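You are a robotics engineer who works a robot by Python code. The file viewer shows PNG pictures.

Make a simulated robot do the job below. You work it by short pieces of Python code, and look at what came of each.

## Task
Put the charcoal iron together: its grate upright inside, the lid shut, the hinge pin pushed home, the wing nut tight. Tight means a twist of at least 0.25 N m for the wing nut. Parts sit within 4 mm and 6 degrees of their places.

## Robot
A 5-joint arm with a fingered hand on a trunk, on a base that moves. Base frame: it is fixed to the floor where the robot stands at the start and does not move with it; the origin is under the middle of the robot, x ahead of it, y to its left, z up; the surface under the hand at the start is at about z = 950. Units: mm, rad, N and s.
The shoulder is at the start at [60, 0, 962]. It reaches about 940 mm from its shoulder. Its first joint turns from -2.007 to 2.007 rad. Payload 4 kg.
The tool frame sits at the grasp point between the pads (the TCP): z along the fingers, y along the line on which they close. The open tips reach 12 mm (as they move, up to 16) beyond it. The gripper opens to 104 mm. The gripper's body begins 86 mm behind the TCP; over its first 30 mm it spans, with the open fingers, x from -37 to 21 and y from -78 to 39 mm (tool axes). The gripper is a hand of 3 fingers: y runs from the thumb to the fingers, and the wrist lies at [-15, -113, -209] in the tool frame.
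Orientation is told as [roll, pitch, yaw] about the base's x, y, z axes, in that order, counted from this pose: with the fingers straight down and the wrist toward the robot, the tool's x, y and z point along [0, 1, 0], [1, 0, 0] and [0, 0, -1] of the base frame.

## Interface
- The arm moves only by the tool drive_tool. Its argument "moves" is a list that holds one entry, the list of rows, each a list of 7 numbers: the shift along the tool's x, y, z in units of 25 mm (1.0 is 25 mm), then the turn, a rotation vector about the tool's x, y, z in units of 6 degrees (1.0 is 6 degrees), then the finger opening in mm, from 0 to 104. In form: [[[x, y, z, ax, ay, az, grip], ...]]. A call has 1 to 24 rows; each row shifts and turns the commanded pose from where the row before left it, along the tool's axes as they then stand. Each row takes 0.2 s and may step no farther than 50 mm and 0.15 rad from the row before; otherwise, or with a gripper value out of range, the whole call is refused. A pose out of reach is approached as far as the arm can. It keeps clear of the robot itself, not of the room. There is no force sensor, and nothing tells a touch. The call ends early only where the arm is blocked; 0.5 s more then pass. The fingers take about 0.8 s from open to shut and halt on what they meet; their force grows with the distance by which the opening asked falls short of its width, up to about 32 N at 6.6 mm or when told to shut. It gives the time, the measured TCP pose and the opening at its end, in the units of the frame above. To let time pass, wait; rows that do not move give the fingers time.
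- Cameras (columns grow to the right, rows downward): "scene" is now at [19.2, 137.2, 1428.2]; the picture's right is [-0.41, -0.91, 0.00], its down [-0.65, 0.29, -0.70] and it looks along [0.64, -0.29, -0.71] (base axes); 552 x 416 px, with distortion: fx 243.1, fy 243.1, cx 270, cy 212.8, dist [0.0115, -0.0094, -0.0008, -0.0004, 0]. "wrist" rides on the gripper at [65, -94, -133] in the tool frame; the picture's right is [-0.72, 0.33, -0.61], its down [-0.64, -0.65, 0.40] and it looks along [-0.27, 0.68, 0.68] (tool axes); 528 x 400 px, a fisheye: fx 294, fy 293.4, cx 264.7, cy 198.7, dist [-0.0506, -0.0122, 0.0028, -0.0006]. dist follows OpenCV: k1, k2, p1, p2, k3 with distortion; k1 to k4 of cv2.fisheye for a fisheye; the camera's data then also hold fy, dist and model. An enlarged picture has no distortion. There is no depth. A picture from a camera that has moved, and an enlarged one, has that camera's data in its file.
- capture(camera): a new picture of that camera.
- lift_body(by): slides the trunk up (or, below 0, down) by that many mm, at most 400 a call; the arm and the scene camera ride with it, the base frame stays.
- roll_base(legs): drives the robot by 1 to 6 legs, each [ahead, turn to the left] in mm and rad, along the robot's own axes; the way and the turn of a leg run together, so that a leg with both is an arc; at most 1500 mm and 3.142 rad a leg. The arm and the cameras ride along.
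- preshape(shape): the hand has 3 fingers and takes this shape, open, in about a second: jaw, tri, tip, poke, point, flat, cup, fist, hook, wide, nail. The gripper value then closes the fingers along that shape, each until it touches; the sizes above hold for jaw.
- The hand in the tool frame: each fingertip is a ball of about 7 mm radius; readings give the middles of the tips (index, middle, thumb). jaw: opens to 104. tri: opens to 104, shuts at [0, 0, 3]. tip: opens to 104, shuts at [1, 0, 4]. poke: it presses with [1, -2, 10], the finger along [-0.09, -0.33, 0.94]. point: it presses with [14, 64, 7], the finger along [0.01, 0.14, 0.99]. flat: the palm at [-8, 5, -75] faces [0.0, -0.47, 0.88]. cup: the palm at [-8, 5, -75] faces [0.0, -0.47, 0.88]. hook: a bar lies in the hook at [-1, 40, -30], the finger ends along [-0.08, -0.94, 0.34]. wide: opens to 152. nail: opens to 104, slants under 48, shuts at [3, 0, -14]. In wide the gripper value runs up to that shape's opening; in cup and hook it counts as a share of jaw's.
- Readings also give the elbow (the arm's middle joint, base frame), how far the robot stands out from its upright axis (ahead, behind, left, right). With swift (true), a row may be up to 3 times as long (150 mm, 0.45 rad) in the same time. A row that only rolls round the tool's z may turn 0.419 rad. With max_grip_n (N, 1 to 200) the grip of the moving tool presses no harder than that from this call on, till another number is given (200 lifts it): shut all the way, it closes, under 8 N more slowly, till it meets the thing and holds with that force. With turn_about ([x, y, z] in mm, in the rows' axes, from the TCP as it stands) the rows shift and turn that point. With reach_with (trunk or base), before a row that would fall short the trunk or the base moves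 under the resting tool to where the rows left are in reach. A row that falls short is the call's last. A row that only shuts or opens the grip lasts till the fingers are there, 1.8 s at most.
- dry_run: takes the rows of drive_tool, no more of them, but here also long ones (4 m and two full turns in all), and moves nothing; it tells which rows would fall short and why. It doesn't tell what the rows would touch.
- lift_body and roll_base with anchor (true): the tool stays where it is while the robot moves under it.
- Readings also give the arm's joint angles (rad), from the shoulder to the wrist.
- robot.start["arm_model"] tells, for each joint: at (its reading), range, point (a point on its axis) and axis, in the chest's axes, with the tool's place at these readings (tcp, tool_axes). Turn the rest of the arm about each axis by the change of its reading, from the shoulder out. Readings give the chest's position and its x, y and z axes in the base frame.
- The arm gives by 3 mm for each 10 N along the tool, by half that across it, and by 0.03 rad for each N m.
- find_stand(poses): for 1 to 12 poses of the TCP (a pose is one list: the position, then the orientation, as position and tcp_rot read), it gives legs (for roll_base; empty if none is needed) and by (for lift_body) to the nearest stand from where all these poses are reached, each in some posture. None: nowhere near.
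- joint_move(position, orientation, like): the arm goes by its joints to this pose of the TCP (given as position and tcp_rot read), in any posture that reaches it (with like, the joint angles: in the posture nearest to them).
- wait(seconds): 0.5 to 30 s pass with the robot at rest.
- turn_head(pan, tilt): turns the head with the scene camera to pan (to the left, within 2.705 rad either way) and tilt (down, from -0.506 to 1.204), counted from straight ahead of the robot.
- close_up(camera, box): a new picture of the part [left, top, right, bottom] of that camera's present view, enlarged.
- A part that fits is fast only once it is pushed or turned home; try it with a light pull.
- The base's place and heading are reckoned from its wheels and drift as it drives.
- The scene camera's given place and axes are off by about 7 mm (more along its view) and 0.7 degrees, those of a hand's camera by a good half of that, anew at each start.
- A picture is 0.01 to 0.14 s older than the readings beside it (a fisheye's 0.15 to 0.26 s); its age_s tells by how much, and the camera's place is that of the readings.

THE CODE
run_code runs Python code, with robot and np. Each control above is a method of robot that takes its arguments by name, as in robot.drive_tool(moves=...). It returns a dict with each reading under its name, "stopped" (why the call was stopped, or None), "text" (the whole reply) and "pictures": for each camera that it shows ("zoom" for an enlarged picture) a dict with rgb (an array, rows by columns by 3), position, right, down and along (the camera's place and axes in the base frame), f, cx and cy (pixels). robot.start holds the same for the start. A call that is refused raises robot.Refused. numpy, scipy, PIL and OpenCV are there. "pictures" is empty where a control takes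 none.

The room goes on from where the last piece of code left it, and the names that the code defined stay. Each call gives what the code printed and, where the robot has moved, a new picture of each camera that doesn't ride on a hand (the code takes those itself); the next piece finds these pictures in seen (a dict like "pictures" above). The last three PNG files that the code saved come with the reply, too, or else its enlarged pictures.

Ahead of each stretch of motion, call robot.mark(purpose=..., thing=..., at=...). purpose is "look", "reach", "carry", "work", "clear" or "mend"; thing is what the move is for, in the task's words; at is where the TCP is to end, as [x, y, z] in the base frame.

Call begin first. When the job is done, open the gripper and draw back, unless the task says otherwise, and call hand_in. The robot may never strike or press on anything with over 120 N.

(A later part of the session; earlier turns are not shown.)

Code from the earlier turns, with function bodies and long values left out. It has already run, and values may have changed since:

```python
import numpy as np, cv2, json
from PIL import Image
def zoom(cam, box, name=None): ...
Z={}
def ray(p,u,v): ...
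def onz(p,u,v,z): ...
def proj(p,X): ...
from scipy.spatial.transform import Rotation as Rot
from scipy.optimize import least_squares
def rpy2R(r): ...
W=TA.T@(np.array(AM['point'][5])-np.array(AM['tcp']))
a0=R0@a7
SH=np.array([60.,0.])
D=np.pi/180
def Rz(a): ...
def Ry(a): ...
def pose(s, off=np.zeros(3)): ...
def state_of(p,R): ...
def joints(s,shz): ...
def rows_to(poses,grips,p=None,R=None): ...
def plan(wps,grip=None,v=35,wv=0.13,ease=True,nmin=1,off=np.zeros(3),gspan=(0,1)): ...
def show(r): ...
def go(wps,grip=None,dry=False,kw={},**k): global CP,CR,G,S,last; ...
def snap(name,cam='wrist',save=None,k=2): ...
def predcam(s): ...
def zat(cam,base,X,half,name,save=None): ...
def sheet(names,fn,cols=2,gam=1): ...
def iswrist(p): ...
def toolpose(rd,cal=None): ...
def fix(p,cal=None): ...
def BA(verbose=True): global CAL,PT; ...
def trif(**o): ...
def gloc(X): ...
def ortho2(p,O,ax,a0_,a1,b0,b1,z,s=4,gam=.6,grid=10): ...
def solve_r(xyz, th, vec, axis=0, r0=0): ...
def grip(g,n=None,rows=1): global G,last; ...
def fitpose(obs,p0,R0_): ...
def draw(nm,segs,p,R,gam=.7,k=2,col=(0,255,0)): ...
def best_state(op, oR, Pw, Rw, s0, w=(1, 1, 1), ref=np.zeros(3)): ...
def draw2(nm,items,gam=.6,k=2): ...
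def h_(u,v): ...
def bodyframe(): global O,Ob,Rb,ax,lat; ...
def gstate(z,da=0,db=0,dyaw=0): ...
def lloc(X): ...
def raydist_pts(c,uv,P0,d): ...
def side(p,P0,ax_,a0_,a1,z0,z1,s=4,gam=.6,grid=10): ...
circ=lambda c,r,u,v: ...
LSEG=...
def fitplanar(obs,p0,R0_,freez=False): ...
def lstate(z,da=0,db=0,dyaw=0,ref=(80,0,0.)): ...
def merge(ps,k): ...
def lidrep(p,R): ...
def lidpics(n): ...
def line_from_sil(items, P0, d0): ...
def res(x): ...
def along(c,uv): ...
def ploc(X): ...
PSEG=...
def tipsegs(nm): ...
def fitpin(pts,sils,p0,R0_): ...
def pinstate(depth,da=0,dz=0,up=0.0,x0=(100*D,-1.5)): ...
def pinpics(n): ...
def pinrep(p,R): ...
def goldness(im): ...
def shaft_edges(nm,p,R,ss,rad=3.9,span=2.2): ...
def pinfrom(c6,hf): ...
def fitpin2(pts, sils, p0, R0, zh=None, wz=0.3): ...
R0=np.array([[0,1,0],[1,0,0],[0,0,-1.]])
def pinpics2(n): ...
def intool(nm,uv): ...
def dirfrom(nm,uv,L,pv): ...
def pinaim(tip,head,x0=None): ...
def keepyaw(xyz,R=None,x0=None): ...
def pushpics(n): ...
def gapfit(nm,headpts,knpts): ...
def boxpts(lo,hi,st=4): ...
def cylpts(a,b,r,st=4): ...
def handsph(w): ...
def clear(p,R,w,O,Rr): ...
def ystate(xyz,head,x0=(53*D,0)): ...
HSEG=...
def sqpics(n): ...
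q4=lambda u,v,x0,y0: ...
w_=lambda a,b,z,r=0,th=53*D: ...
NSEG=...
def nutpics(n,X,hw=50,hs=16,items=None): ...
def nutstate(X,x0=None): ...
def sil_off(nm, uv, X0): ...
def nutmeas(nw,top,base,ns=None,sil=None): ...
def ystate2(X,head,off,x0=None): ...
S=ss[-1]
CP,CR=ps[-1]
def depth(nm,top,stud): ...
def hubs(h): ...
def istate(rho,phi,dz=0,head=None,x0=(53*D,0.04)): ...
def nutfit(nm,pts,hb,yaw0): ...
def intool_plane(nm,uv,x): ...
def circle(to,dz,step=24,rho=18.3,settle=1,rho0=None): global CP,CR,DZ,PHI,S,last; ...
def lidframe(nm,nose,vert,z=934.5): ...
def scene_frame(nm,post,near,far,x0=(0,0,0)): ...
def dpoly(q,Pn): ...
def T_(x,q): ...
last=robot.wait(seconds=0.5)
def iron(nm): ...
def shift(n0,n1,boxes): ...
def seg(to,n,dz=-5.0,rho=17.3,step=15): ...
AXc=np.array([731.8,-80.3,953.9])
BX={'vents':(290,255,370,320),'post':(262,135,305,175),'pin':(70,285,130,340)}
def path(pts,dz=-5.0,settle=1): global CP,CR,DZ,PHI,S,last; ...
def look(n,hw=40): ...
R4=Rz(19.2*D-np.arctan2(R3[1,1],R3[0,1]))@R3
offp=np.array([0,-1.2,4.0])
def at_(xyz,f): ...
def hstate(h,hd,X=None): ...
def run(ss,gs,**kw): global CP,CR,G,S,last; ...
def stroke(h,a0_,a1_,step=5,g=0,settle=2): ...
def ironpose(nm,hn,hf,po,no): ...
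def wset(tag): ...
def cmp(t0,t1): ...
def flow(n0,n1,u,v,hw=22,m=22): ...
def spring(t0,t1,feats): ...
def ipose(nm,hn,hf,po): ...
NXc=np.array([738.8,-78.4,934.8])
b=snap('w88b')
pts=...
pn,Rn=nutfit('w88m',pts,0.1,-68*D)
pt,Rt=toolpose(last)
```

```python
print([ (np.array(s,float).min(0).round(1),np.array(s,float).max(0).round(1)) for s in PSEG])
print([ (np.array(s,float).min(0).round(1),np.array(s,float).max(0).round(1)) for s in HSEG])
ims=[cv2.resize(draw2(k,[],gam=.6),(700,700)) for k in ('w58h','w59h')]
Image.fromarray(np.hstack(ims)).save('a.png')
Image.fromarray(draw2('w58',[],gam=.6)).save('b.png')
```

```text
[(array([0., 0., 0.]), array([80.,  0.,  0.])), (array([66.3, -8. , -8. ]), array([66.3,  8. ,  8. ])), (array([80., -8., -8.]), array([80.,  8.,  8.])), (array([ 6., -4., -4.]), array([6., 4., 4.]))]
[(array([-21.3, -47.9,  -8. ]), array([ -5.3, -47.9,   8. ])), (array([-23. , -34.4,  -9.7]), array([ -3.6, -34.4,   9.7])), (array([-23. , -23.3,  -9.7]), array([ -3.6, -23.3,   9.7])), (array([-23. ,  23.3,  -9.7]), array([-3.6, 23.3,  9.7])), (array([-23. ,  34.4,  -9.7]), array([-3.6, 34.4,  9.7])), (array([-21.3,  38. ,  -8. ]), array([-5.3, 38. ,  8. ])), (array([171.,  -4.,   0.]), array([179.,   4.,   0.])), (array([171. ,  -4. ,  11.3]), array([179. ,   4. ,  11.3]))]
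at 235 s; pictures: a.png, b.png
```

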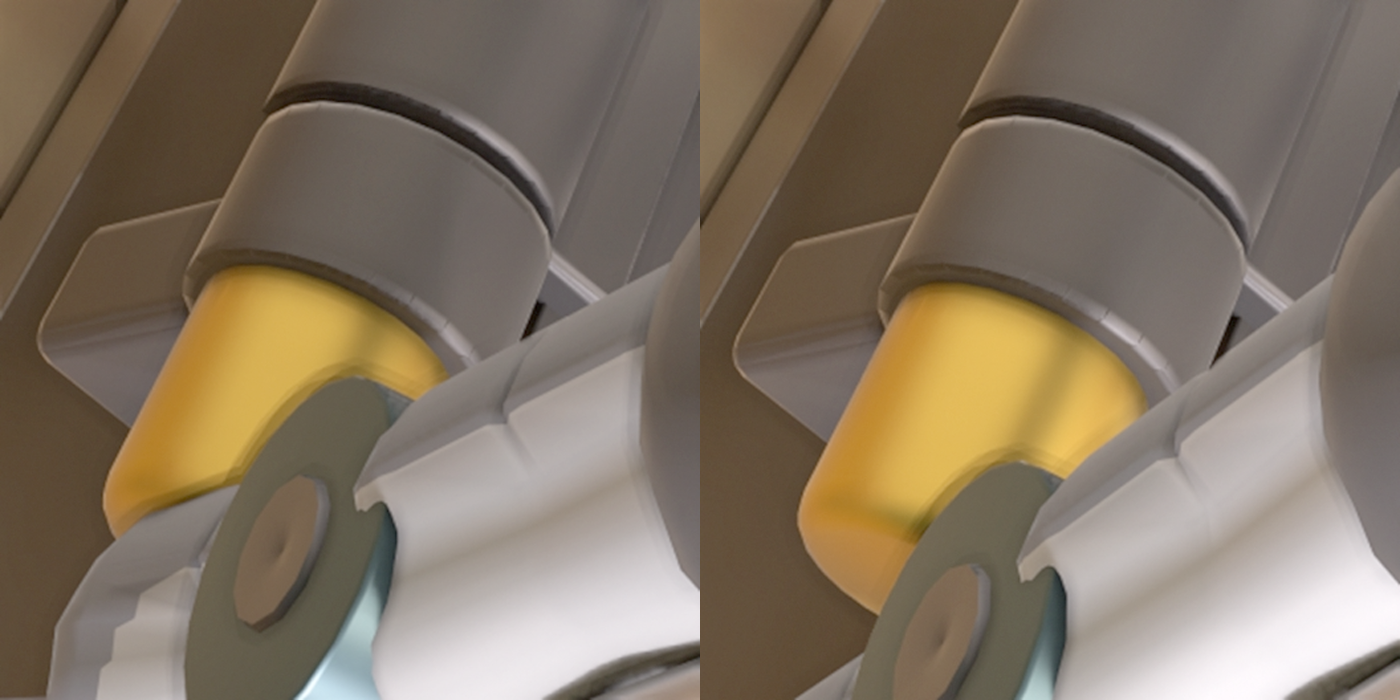

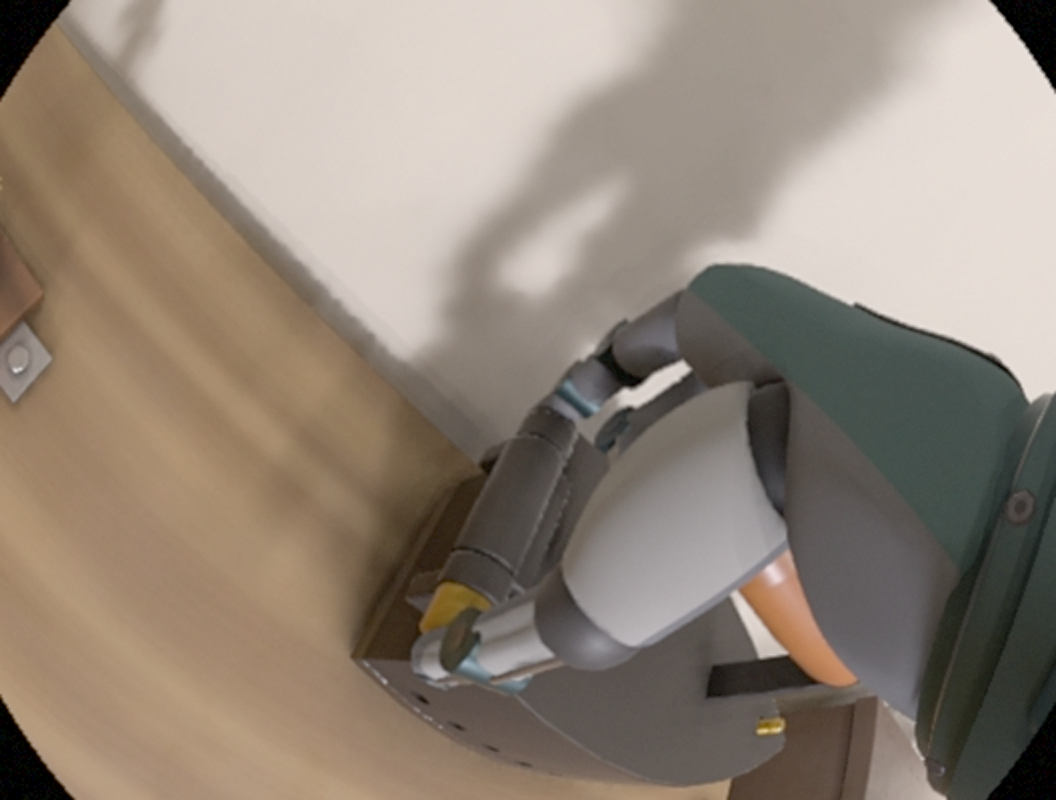

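```python
def ystate3(X,head,tilt,off,x0):
    yv=np.array([np.cos(head)*np.cos(tilt),np.sin(head)*np.cos(tilt),np.sin(tilt)])
    s=least_squares(lambda x: pose([*X,*x],off)[1][:,1]-yv,x0); assert s.cost<1e-8,s.cost; return np.r_[pose([*X,*s.x],off)[0],s.x]
ss=[]
for u in (.15,.4,.65,.88,1,1,1):
    s=ystate3(NXc+[-1.0*u,0,13.5+.5*u],(-55-7*u)*D,-7*u*D,offp,S[3:]); ss.append(s)
p,R,_=pose(ss[-1]); print(ss[-1],np.degrees(np.arccos(-R[2,2])))
O5=np.array([704.,92.5,934.5]); R5=Rz((-84.3+74.82)*D)@R4
print(clear(p,R,18,O5,R5))
robot.mark(purpose='work',thing='wing nut',at=[float(v) for v in ss[-1][:3]])
Z['i0']=Z['i88b']; AXc[:2]=[732,-79.5]
run(ss,[19.5]*len(ss))
look(89,55)
```

```text
[735.347 -81.312 950.515   0.461   1.365] 62.26556956479344
{'post': (np.float64(35.5), np.float64(53.6)), 'handle': (np.float64(43.8), np.float64(52.7)), 'lid': (np.float64(5.6), np.float64(48.6)), 'hinge': (np.float64(152.4), np.float64(153.8)), 'bmax': 17}
stopped None t 236.2 pos [734.6, -78.9, 953.3] rot [1.081, 0.117, -1.077] w 19.4 chest [-1.9, -0.2, 1063.0] q [0.173, 0.621, 0.0, 1.899, 0.0, -0.49, 1.361]
  err [-0.7  2.4  2.8] [-0.005 -0.001  0.005] tips [[1.7, 17.9, 4.7], [-8.0, -3.5, -48.0], [-6.9, -17.0, 1.8]]
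{'vents': (-3.4, 0.2, 0.9), 'post': (-3.4, 0.4, 0.98), 'pin': (-8.6, -2.8, 0.99)}
at 237 s; pictures: scene, a.png, b.png
```

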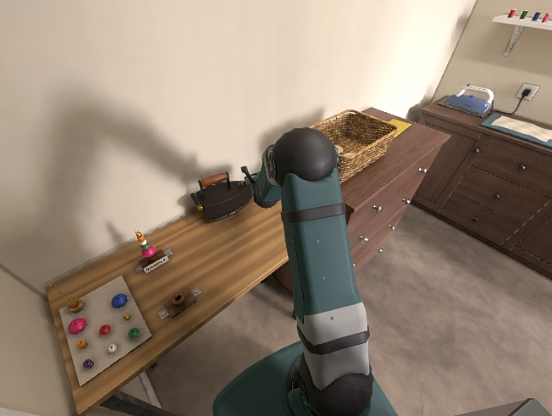

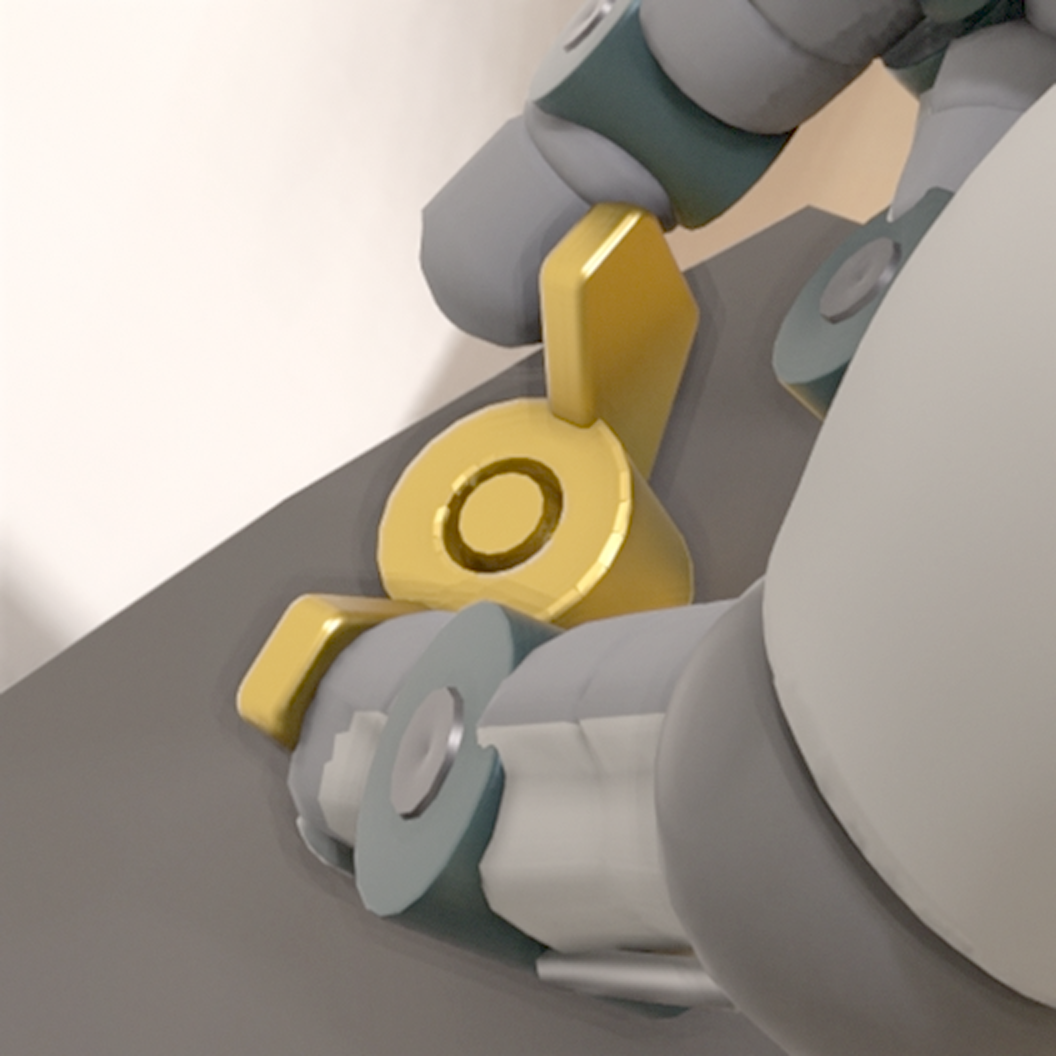

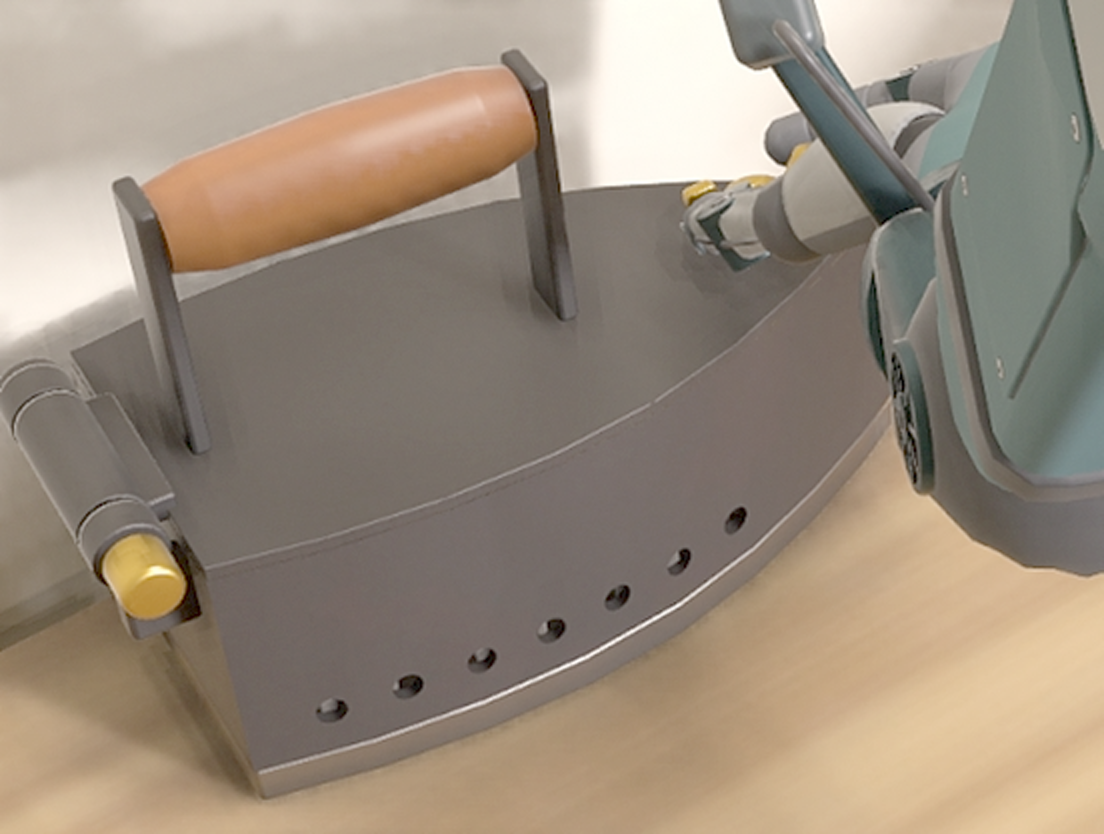

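```python
iron('i89b'); print(shift('i89','i89b',BX))
pts=[((0,0,12.4),(502,514)),((20,-1.8,22),(640,210)),((13.3,-1.8,22.6),(582,277)),((8.6,0,12.5),(573,420)),((-13.3,0,22.6),(316,610)),((-20,0,22),(253,712))]
pn,Rn=nutfit('w89m',pts,0.1,-80*D)
print(pn,np.degrees(np.arctan2(Rn[1,0],Rn[0,0])))
ipose('i88b',(226,572),(75,362),(574,318)); ipose('i89',(207,567),(71,352),(568,319))
Image.fromarray(draw2('w89m',[(NSEG,pn,Rn,(0,255,0))],gam=.5)).save('a.png')
Image.fromarray(cv2.resize(snap('w89f')['rgb'],None,fx=2,fy=2,interpolation=cv2.INTER_CUBIC)).save('b.png')
z=zoom('scene',[176,184,216,214],None); z['rd']=last; Z['h89']=z; Image.fromarray(draw2('h89',[],gam=.6)).save('c.png')
```

```text
{'vents': (-1.6, -0.2, 0.99), 'post': (-1.6, -0.2, 0.99), 'pin': (-3.2, -1.2, 1.0)}
res mm [ 0.2  0.5 -0.  -0.3 -0.2  0.1  0.3 -0.3 -0.1  0.1 -0.1 -0.1] x [-0.367 -2.008 -0.022  0.   ]
[731.633 -78.808 934.6  ] -81.26154536126401
i88b heel [704.2  92.6] post [716.3 -21.3] head -83.91 far corner to edge 6.1
i89 heel [708.   94.2] post [716.4 -20. ] head -85.79 far corner to edge 2.2
at 237 s; pictures: a.png, b.png, c.png
```

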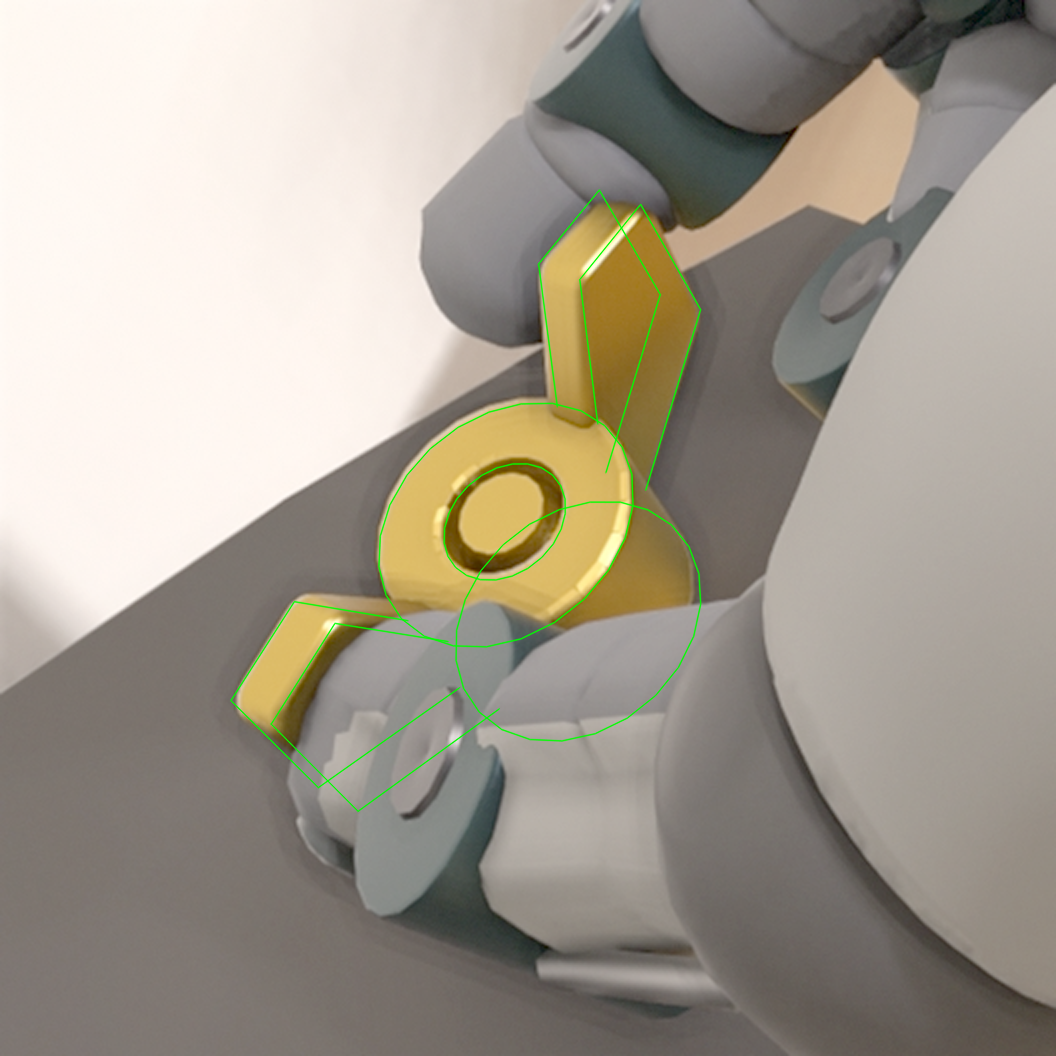

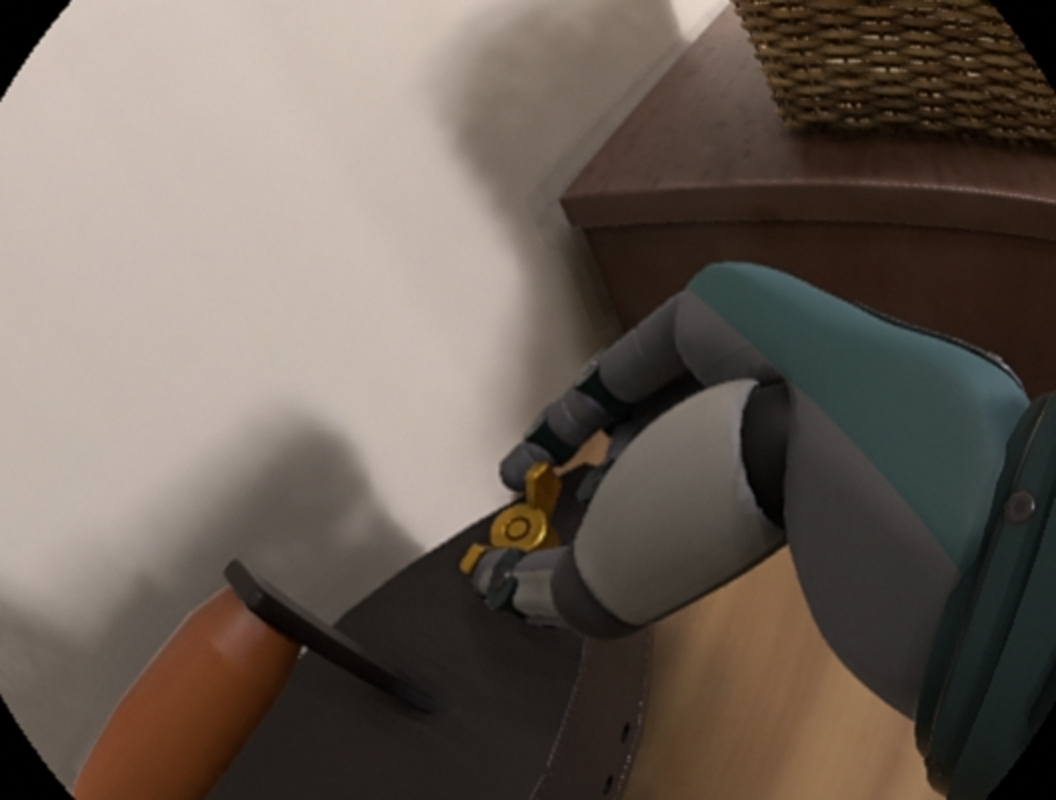

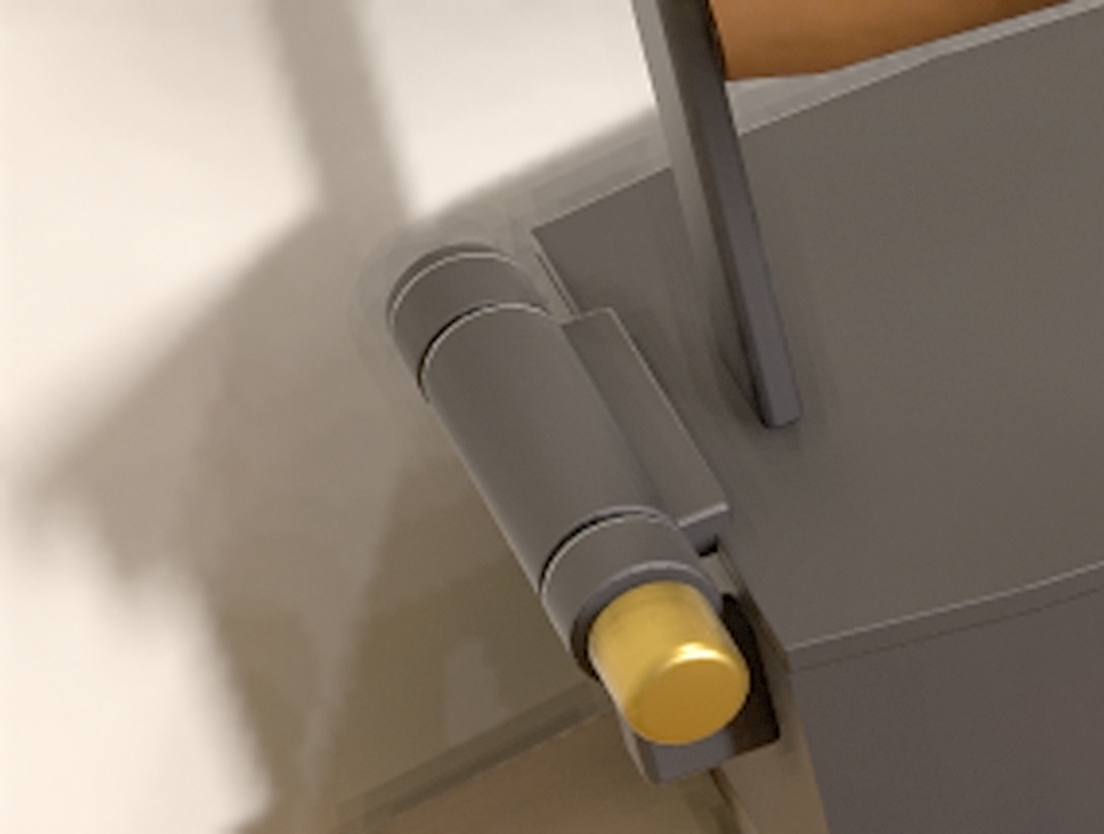

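```python
WB={'basket':[390,0,470,80],'dresser':[260,30,380,150],'post':[105,260,225,380],'nut':[210,205,310,305],'vents':[270,320,350,400]}
wset('L2'); iron('i90a')
robot.mark(purpose='clear',thing='wing nut',at=[float(v) for v in CP])
grip(54,rows=3)
wset('U2'); iron('i90'); print(shift('i90a','i90',BX), shift('i89b','i90a',BX))
Image.fromarray(np.vstack([np.hstack([Z[t+k]['rgb'] for k in ('basket','dresser','post','nut')]) for t in ('L2','U2')])).save('a.png')
```

```text
stopped None t 238.7 pos [734.1, -83.5, 951.4] rot [1.08, 0.125, -1.084] w 53.8 chest [0.0, -0.3, 1063.3] q [0.176, 0.623, 0.0, 1.897, 0.0, -0.487, 1.367]
  err [-1.2 -2.2  0.9] [ 0.001  0.004 -0.002] tips [[-0.1, 34.1, 4.2], [-8.7, -4.4, -46.9], [0.1, -36.0, 3.2]]
{'vents': (-0.6, -0.8, 1.0), 'post': (-0.8, -0.6, 0.98), 'pin': (-0.8, -0.6, 1.0)} {'vents': (0.4, -0.2, 1.0), 'post': (0.0, 0.0, 1.0), 'pin': (0.0, 0.0, 1.0)}
at 239 s; pictures: scene
```

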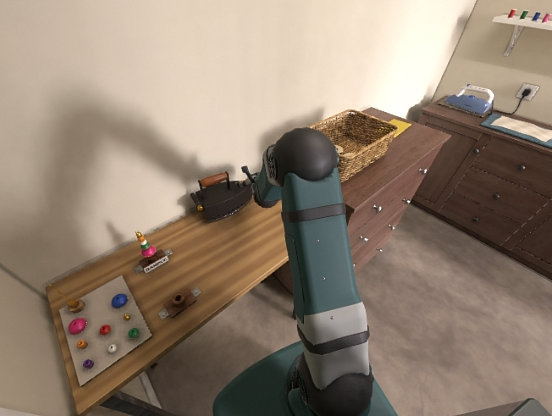

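```python
Image.fromarray(np.hstack([Z['L2'+k]['rgb'] for k in ('basket','dresser')])).save('a.png')
Image.fromarray(np.hstack([(255*(Z['L2'+k]['rgb']/255)**.6).astype(np.uint8) for k in ('post','vents')])).save('b.png')
Image.fromarray(np.hstack([Z[t+'nut']['rgb'] for t in ('L2','U2')])).save('c.png')
```

```text
at 239 s; pictures: a.png, b.png, c.png
```

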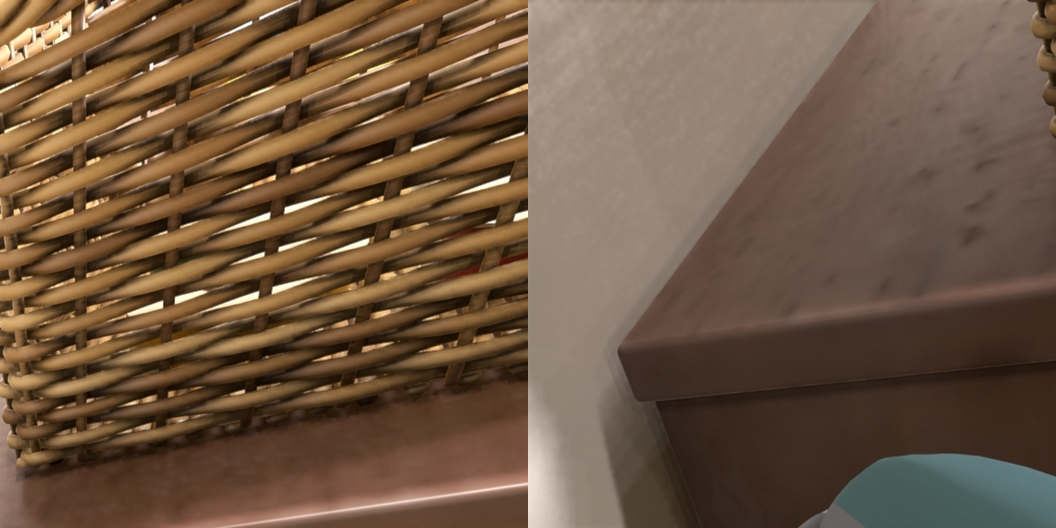

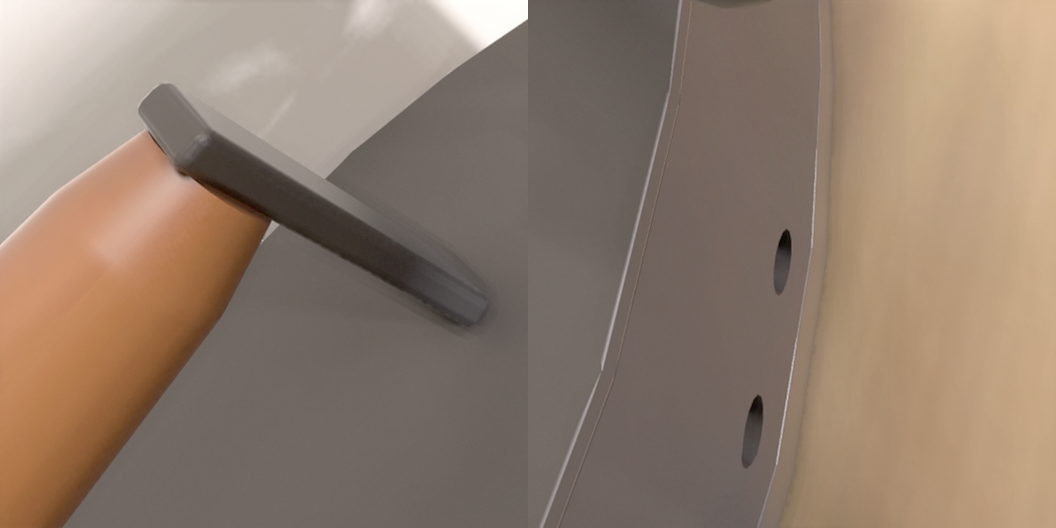

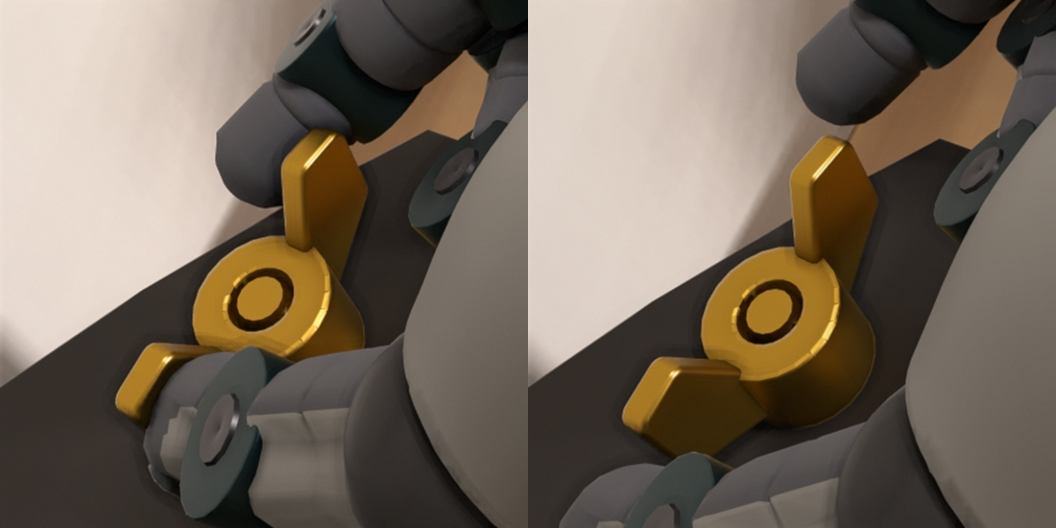

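```python
flow.__defaults__=(22,34)
feats=[('basket',100,120,('d',400)),('basket',400,120,('d',400)),('basket',70,440,('d',390)),('basket',400,360,('d',390)),('dresser',95,355,('z',930)),('dresser',442,230,('z',932)),('post',165,95,('z',1009.5)),('post',470,312,('z',934.5)),('nut',259,298,('z',947.2)),('vents',254,262,('z',872)),('vents',224,430,('z',872))]
x=spring('L2','U2',feats)
A=np.arctan2(-81,735-60)+0; ax=CR@a0 if np.shape(a0)==(3,) else None; print(a0, CR@(R0.T@a0))
axis=CR@(R0.T@a0); print('roll part mrad',x[:3]@axis*1e3)
# split into joint motions: yaw about z, pitch about the arm's side axis, roll
side=np.cross([0,0,1],axis); side/=np.linalg.norm(side); print(np.linalg.solve(np.stack([[0,0,1],side,axis],1),x[:3]*1e3).round(1))
```

```text
basket 100 120 [-5.22 -3.47] 0.987 [ 774. -418. 1035.]
basket 400 120 [-2.52 -4.42] 0.998 [ 696. -437. 1005.]
basket 70 440 [-3.73 -1.38] 0.999 [ 769. -383.  942.]
basket 400 360 [-2.62 -2.38] 0.997 [ 678. -412.  945.]
dresser 95 355 [-6.47  0.57] 1.0 [ 896. -264.  930.]
dresser 442 230 [-5.48 -0.57] 0.997 [ 802. -344.  932.]
post 165 95 [-21.42  13.67] 1.0 [ 731.  -18. 1010.]
post 470 312 [-12.48  11.77] 0.978 [719. -18. 934.]
nut 259 298 [-18.62  12.57] 0.996 [732. -77. 947.]
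vents 254 262 [-10.68  11.38] 0.999 [689. -50. 872.]
vents 224 430 [-11.38  15.57] 1.0 [680. -31. 872.]
rot mrad [ 2.7  0.2 -1.1] shift [ 0.01 -2.7  -0.99] res [ 0.3 -0.3 -0.4 -0.2 -0.3  0.1  0.1 -0.1 -0.2  0.1 -0.3 -0.1  0.1 -0.2  0.4 -0.6  0.3  0.  -0.2  1.3 -0.3 -0.4]
[ 0.602 -0.    -0.799] [ 0.882 -0.156 -0.445]
roll part mrad 2.816720357324347
[0.2 0.7 2.9]
at 239 s; pictures: none, as the robot has not moved
```

```python
O5=np.array([709.,94.5,934.5]); R5=Rz((-86.2+74.82)*D)@R4
print(clear(CP,CR,80,O5,R5))
grip(80,rows=2)
wset('V2')
x2=spring('U2','V2',feats)
for t in ('L1','U1','L2','U2','V2'):
    c=Z[t+'nut']; rd=c['rd']; Rm=rpy2R(rd['tcp_rot']); print(t,rd['width'],Rm.T@(np.array(c['position'])-rd['position']),c['position'],rd['joint angles'])
```

```text
{'post': (np.float64(8.0), np.float64(55.6)), 'handle': (np.float64(28.1), np.float64(55.0)), 'lid': (np.float64(13.0), np.float64(49.3)), 'hinge': (np.float64(130.5), np.float64(158.3)), 'bmax': 29}
stopped None t 239.7 pos [734.1, -83.6, 951.4] rot [1.08, 0.125, -1.084] w 82.1 chest [-0.1, -0.4, 1063.3] q [0.176, 0.623, 0.0, 1.897, 0.0, -0.487, 1.367]
  err [-1.2 -2.3  0.9] [ 0.001  0.004 -0.002] tips [[0.4, 47.0, 4.5], [-8.7, -4.4, -46.9], [0.7, -48.3, 3.5]]
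basket 100 120 [-0.42  0.53] 1.002 [ 774. -419. 1032.]
basket 400 120 [-0.48  0.58] 1.003 [ 695. -438. 1002.]
basket 70 440 [-0.48  0.48] 1.002 [ 769. -385.  939.]
basket 400 360 [-0.48  0.52] 1.003 [ 677. -413.  942.]
dresser 95 355 [-0.38  0.43] 1.001 [ 893. -263.  930.]
dresser 442 230 [-0.52  0.47] 0.998 [ 799. -340.  932.]
post 165 95 [-0.53  0.53] 1.0 [ 730.  -21. 1010.]
post 470 312 [1.52 1.82] 0.874 [720. -19. 934.]
nut 259 298 [-0.72  0.68] 1.002 [732. -78. 947.]
vents 254 262 [-0.57  0.53] 1.002 [690. -51. 872.]
vents 224 430 [-0.62  0.48] 1.003 [681. -32. 872.]
rot mrad [-0.1  0.4 -0.4] shift [ 0.01 -0.11  0.05] res [ 0.  -0.1 -0.1  0.1  0.1 -0.1 -0.2  0.  -0.  -0.2  0.1 -0.1  0.3  0.4 -1.7 -1.2  0.4  0.3  0.3  0.1  0.3  0.2]
L1 32.2 [  64.276  -96.451 -131.966] [ 640.4  -34.6 1091.8] [0.173, 0.597, 0.0, 1.801, 0.0, -0.244, 1.049]
U1 50.9 [  63.354  -95.192 -132.649] [ 640.3  -35.7 1091.5] [0.175, 0.597, 0.0, 1.801, 0.0, -0.246, 1.051]
L2 19.4 [  63.83   -92.845 -134.028] [ 619.8  -51.8 1082.7] [0.173, 0.621, 0.0, 1.899, 0.0, -0.49, 1.361]
U2 53.8 [  64.22   -95.417 -131.737] [ 620.8  -53.1 1081.1] [0.176, 0.623, 0.0, 1.897, 0.0, -0.487, 1.367]
V2 82.1 [  64.173  -95.464 -131.812] [ 620.7  -53.2 1081.1] [0.176, 0.623, 0.0, 1.897, 0.0, -0.487, 1.367]
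at 240 s; pictures: scene, 751_zoom.png, 752_zoom.png, 753_zoom.png
```

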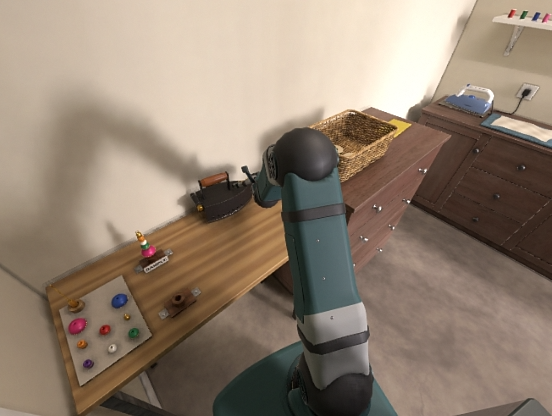

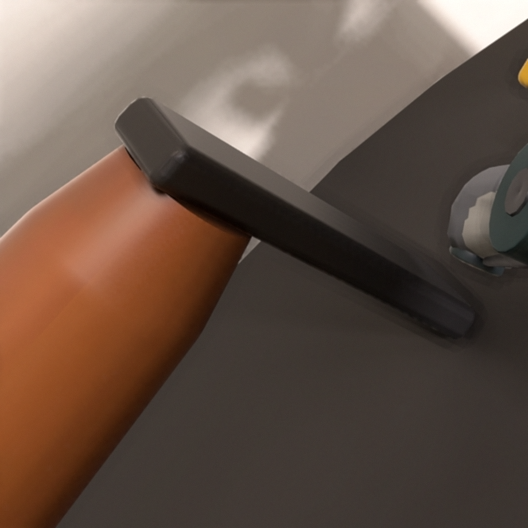

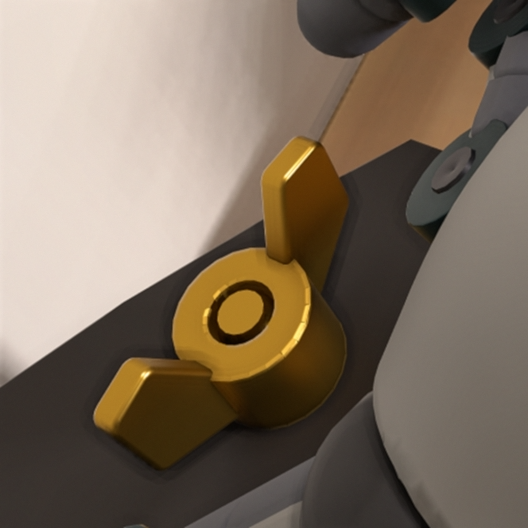

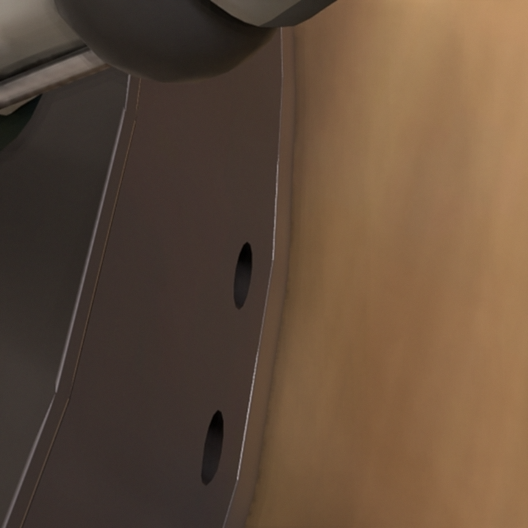

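```python
am=robot.start['arm_model']; print(am)
rows=[]
for k,u,v,dep in feats:
    c=Z['L2'+k]; f,q=flow('L2'+k,'U2'+k,u,v)
    if dep[0]=='z': X=onz(c,u,v,dep[1])
    else: o,d=ray(c,u,v); X=o+d/np.linalg.norm(d)*dep[1]
    rows.append((c,X,f)); print(k,c['f'],c['cx'],c['cy'],c['rgb'].shape, np.round(c['along'],2))
P0=np.array(Z['L2nut']['rd']['position']); Wp=CP+CR@W
def twist(x):
    rot=x[0]*np.array([0,0,1.])+x[1]*side+x[2]*axis
    sh=np.cross([0,0,x[0]],P0-np.r_[SH[:2],0])+np.cross(x[1]*side+x[2]*axis,P0-Wp)+x[3]*np.cross(side,[0,0,1])+x[4]*np.array([0,0,1.])
    return rot,sh
def res(x):
    rot,sh=twist(x); R=Rot.from_rotvec(rot).as_matrix()
    return np.concatenate([proj(c,P0+R.T@(X-P0-sh))[0]-proj(c,X)[0]-f for c,X,f in rows])
s=least_squares(res,np.zeros(5),x_scale=[.01]*3+[1]*2); print(s.x[:3]*1e3,twist(s.x),res(s.x).round(1))
```

```text
{'at': [0.61523, 0.50737, 0.0, 0.66619, 0.0, 1.32244, -0.01239], 'range': [[-1.95477, 1.95477], [-0.31416, 2.70526], [0.0, 0.0], [0.03491, 2.56563], [0.0, 0.0], [-2.00713, 2.00713], [-3.00197, 3.00197]], 'point': [[60.0, 0.0, -99.9], [60.0, 0.0, 0.1], [100.4, -28.5, 89.1], [221.3, -114.0, 278.5], [294.9, -166.0, 356.9], [476.5, -294.3, 450.2], [510.9, -318.6, 394.3]], 'axis': [[0.0, 0.0, -1.0], [0.5771, 0.8167, 0.0], [0.0, 0.0, 0.0], [0.5771, 0.8167, 0.0], [0.0, 0.0, 0.0], [0.5771, 0.8167, 0.0], [0.4915, -0.3473, -0.7986]], 'slides': [False, False, False, False, False, False, False], 'tcp': [577.6, -347.8, 240.9], 'tool_axes': [[0.569, 0.8223, -0.0074], [0.8223, -0.569, 0.0], [-0.0042, -0.0061, -1.0]]}
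basket 720.0 -357.0 862.3 (528, 528, 3) [ 0.7  -0.32 -0.64]
basket 720.0 -357.0 862.3 (528, 528, 3) [ 0.7  -0.32 -0.64]
basket 720.0 -357.0 862.3 (528, 528, 3) [ 0.7  -0.32 -0.64]
basket 720.0 -357.0 862.3 (528, 528, 3) [ 0.7  -0.32 -0.64]
dresser 956.5 37.9 688.3 (528, 528, 3) [ 0.7  -0.32 -0.64]
dresser 956.5 37.9 688.3 (528, 528, 3) [ 0.7  -0.32 -0.64]
post 802.1 626.7 -171.9 (528, 528, 3) [ 0.7  -0.32 -0.64]
post 802.1 626.7 -171.9 (528, 528, 3) [ 0.7  -0.32 -0.64]
nut 1442.8 289.0 -31.1 (528, 528, 3) [ 0.7  -0.32 -0.64]
vents 1168.8 31.4 -518.4 (528, 528, 3) [ 0.7  -0.32 -0.64]
vents 1168.8 31.4 -518.4 (528, 528, 3) [ 0.7  -0.32 -0.64]
[-3.603  4.147 -0.435] (array([ 0.   ,  0.004, -0.003]), array([ 0.51 , -2.567, -1.592])) [ 0.8 -0.5 -0.8  1.2 -0.8  0.1 -1.1  1.1 -1.4 -1.4 -1.  -0.7 -0.9 -0.6  0.5  0.   1.6 -1.5  0.4  1.6  0.6  0.4]
at 240 s; pictures: none, as the robot has not moved
```

```python
c=fix('w80m'); st=onz(c,*h_(536,490),934.5+12.7); st[2]=934.5
pts=np.array([onz(c,*h_(*u),934.5) for u in [(838,575),(670,748),(520,868),(826,501),(560,308),(372,177),(120,35)]])
nose=(pts[0]+pts[3])/2; ah=np.arctan2(*(nose-st)[1::-1]); print(st,np.degrees(ah))
print(((pts-st)@Rz(-70.8*D)).round(1))
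# present state
b=snap('w91'); zat('wrist',b,np.array([732,-82,940.]),60,'w91m'); Image.fromarray(draw2('w91m',[],gam=.5)).save('a.png')
BOX=[190,168,256,226]; iron('i91'); Image.fromarray(draw2('i91',[],gam=.5)).save('b.png')
print(LSEG[0] if len(LSEG[0])<40 else np.array(LSEG[0]).round(1))
```

```text
[741.24  -78.861 934.5  ] -68.63584909390505
[[ 34.8  -1.6   0. ]
 [ 16.6 -14.4   0. ]
 [  2.9 -22.    0. ]
 [ 35.    4.3   0. ]
 [ 12.7  18.9   0. ]
 [ -2.4  28.3   0. ]
 [-21.8  37.5   0. ]]
[[0, 46.7, 0], [0, -46.7, 0]]
at 240 s; pictures: a.png, b.png
```

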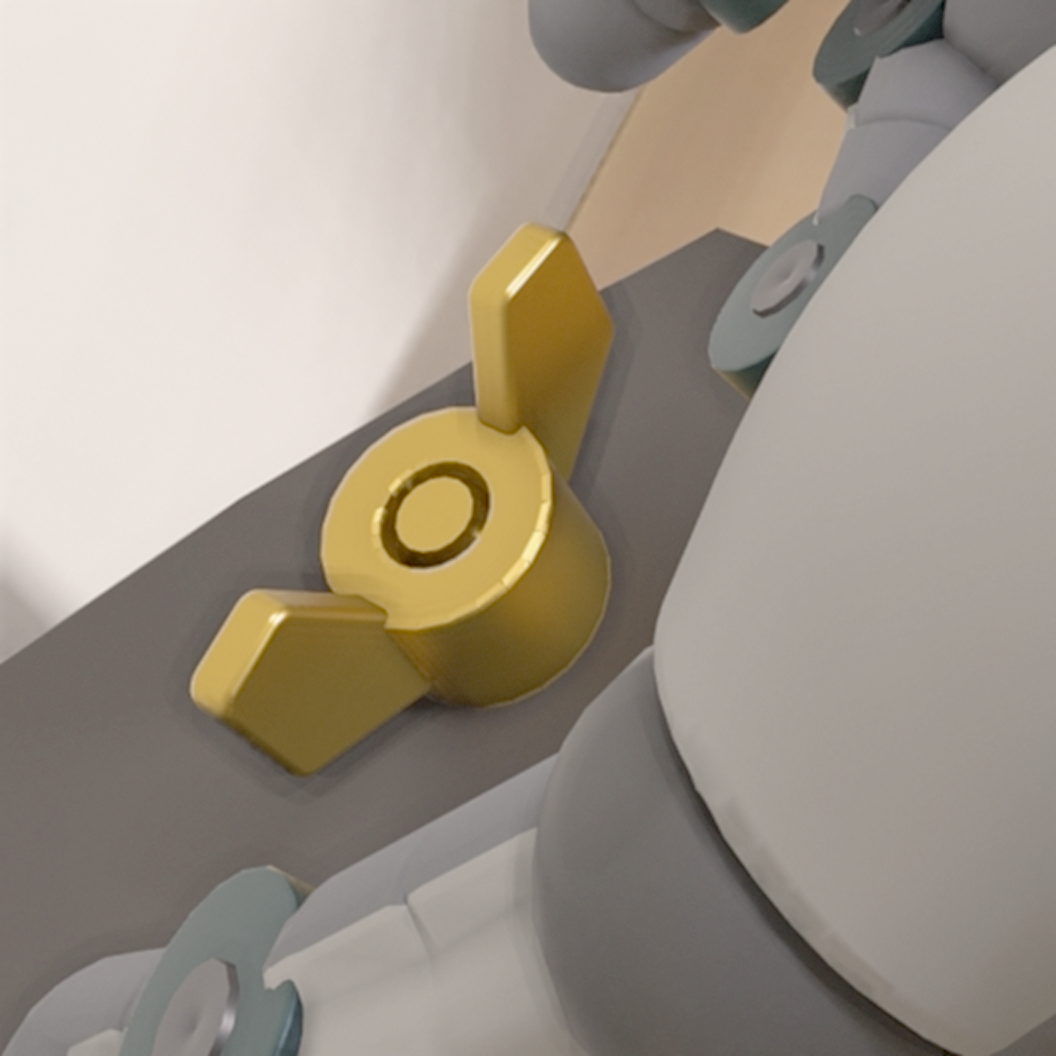

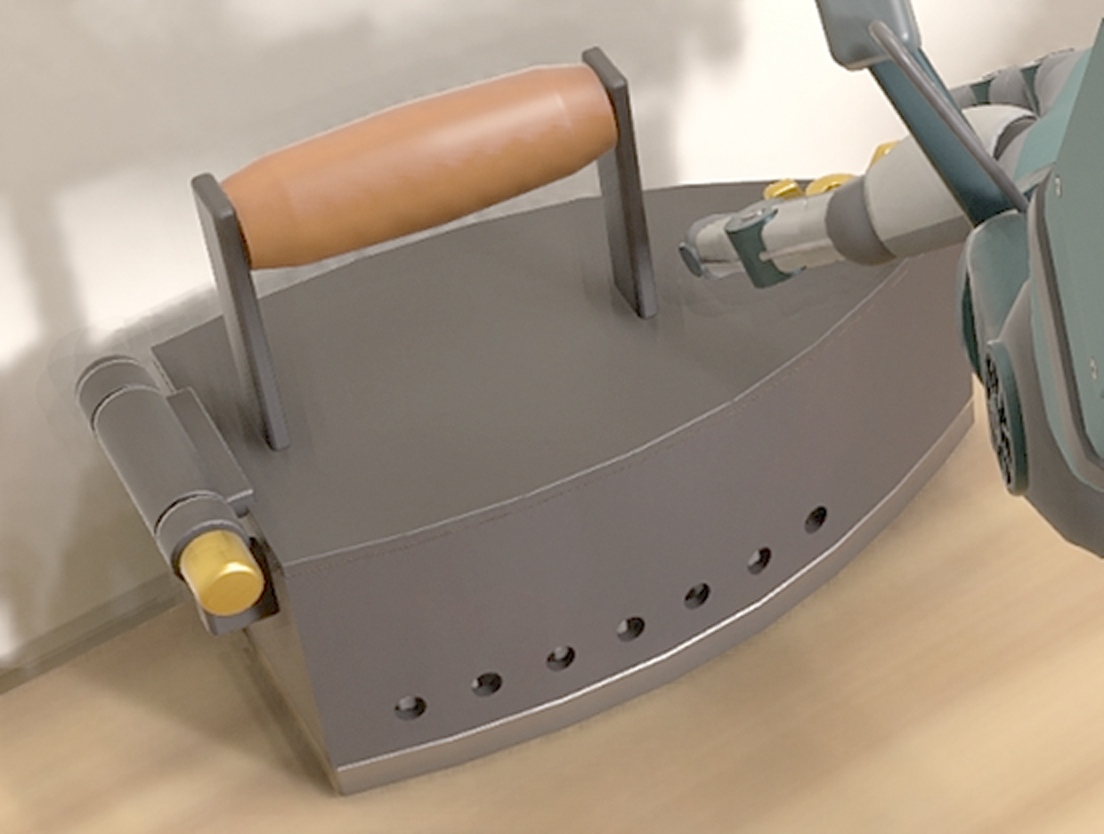

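```python
pts=[((0,0,12.4),(434,515)),((20,-1.8,22),(566,230)),((13.3,-1.8,22.6),(508,293)),((8.6,0,12.5),(499,425)),((-13.3,0,22.6),(260,605)),((-20,0,22),(207,700)),((-19.9,-1.8,10.3),(305,772)),((-8.8,-1.8,4),(429,683)),((19.9,-1.8,10.3),(614,330))]
pn,Rn=nutfit('w91m',pts,0.1,-82*D); wh=np.degrees(np.arctan2(Rn[1,0],Rn[0,0])); print(pn,wh)
c=fix('w91m'); st=onz(c,*h_(434,515),934.5+12.6); st[2]=934.5
ep=np.array([onz(c,*h_(*u),934.5) for u in [(718,228),(238,499),(0,662)]])
for hd in (-87.5,-86,-84.5): print(hd,((ep-st)@Rz(hd*D)).round(1).tolist())
ipose('i91',(286,563),(152,346),(647,317)); print(st)
Image.fromarray(draw2('w91m',[(NSEG,pn,Rn,(0,255,0))],gam=.5)).save('a.png')
```

```text
res mm [ 0.2  0.2 -0.4 -0.2 -0.2  0.2  0.4 -0.4 -0.  -0.1 -0.4 -0.4 -0.3  0.9  0.3  0.5  0.3 -0.6] x [ 0.454 -0.662  0.007  0.   ]
[732.454 -77.462 934.6  ] -81.57703253041379
-87.5 [[34.7, 6.5, 0.0], [-5.0, 27.3, 0.0], [-26.3, 35.5, 0.0]]
-86 [[34.9, 5.6, 0.0], [-4.3, 27.4, 0.0], [-25.4, 36.1, 0.0]]
-84.5 [[35.0, 4.7, 0.0], [-3.5, 27.5, 0.0], [-24.4, 36.8, 0.0]]
i91 heel [710.6  95.5] post [718.1 -18.2] head -86.23 far corner to edge -1.0
[732.747 -77.47  934.5  ]
at 240 s; pictures: a.png
```

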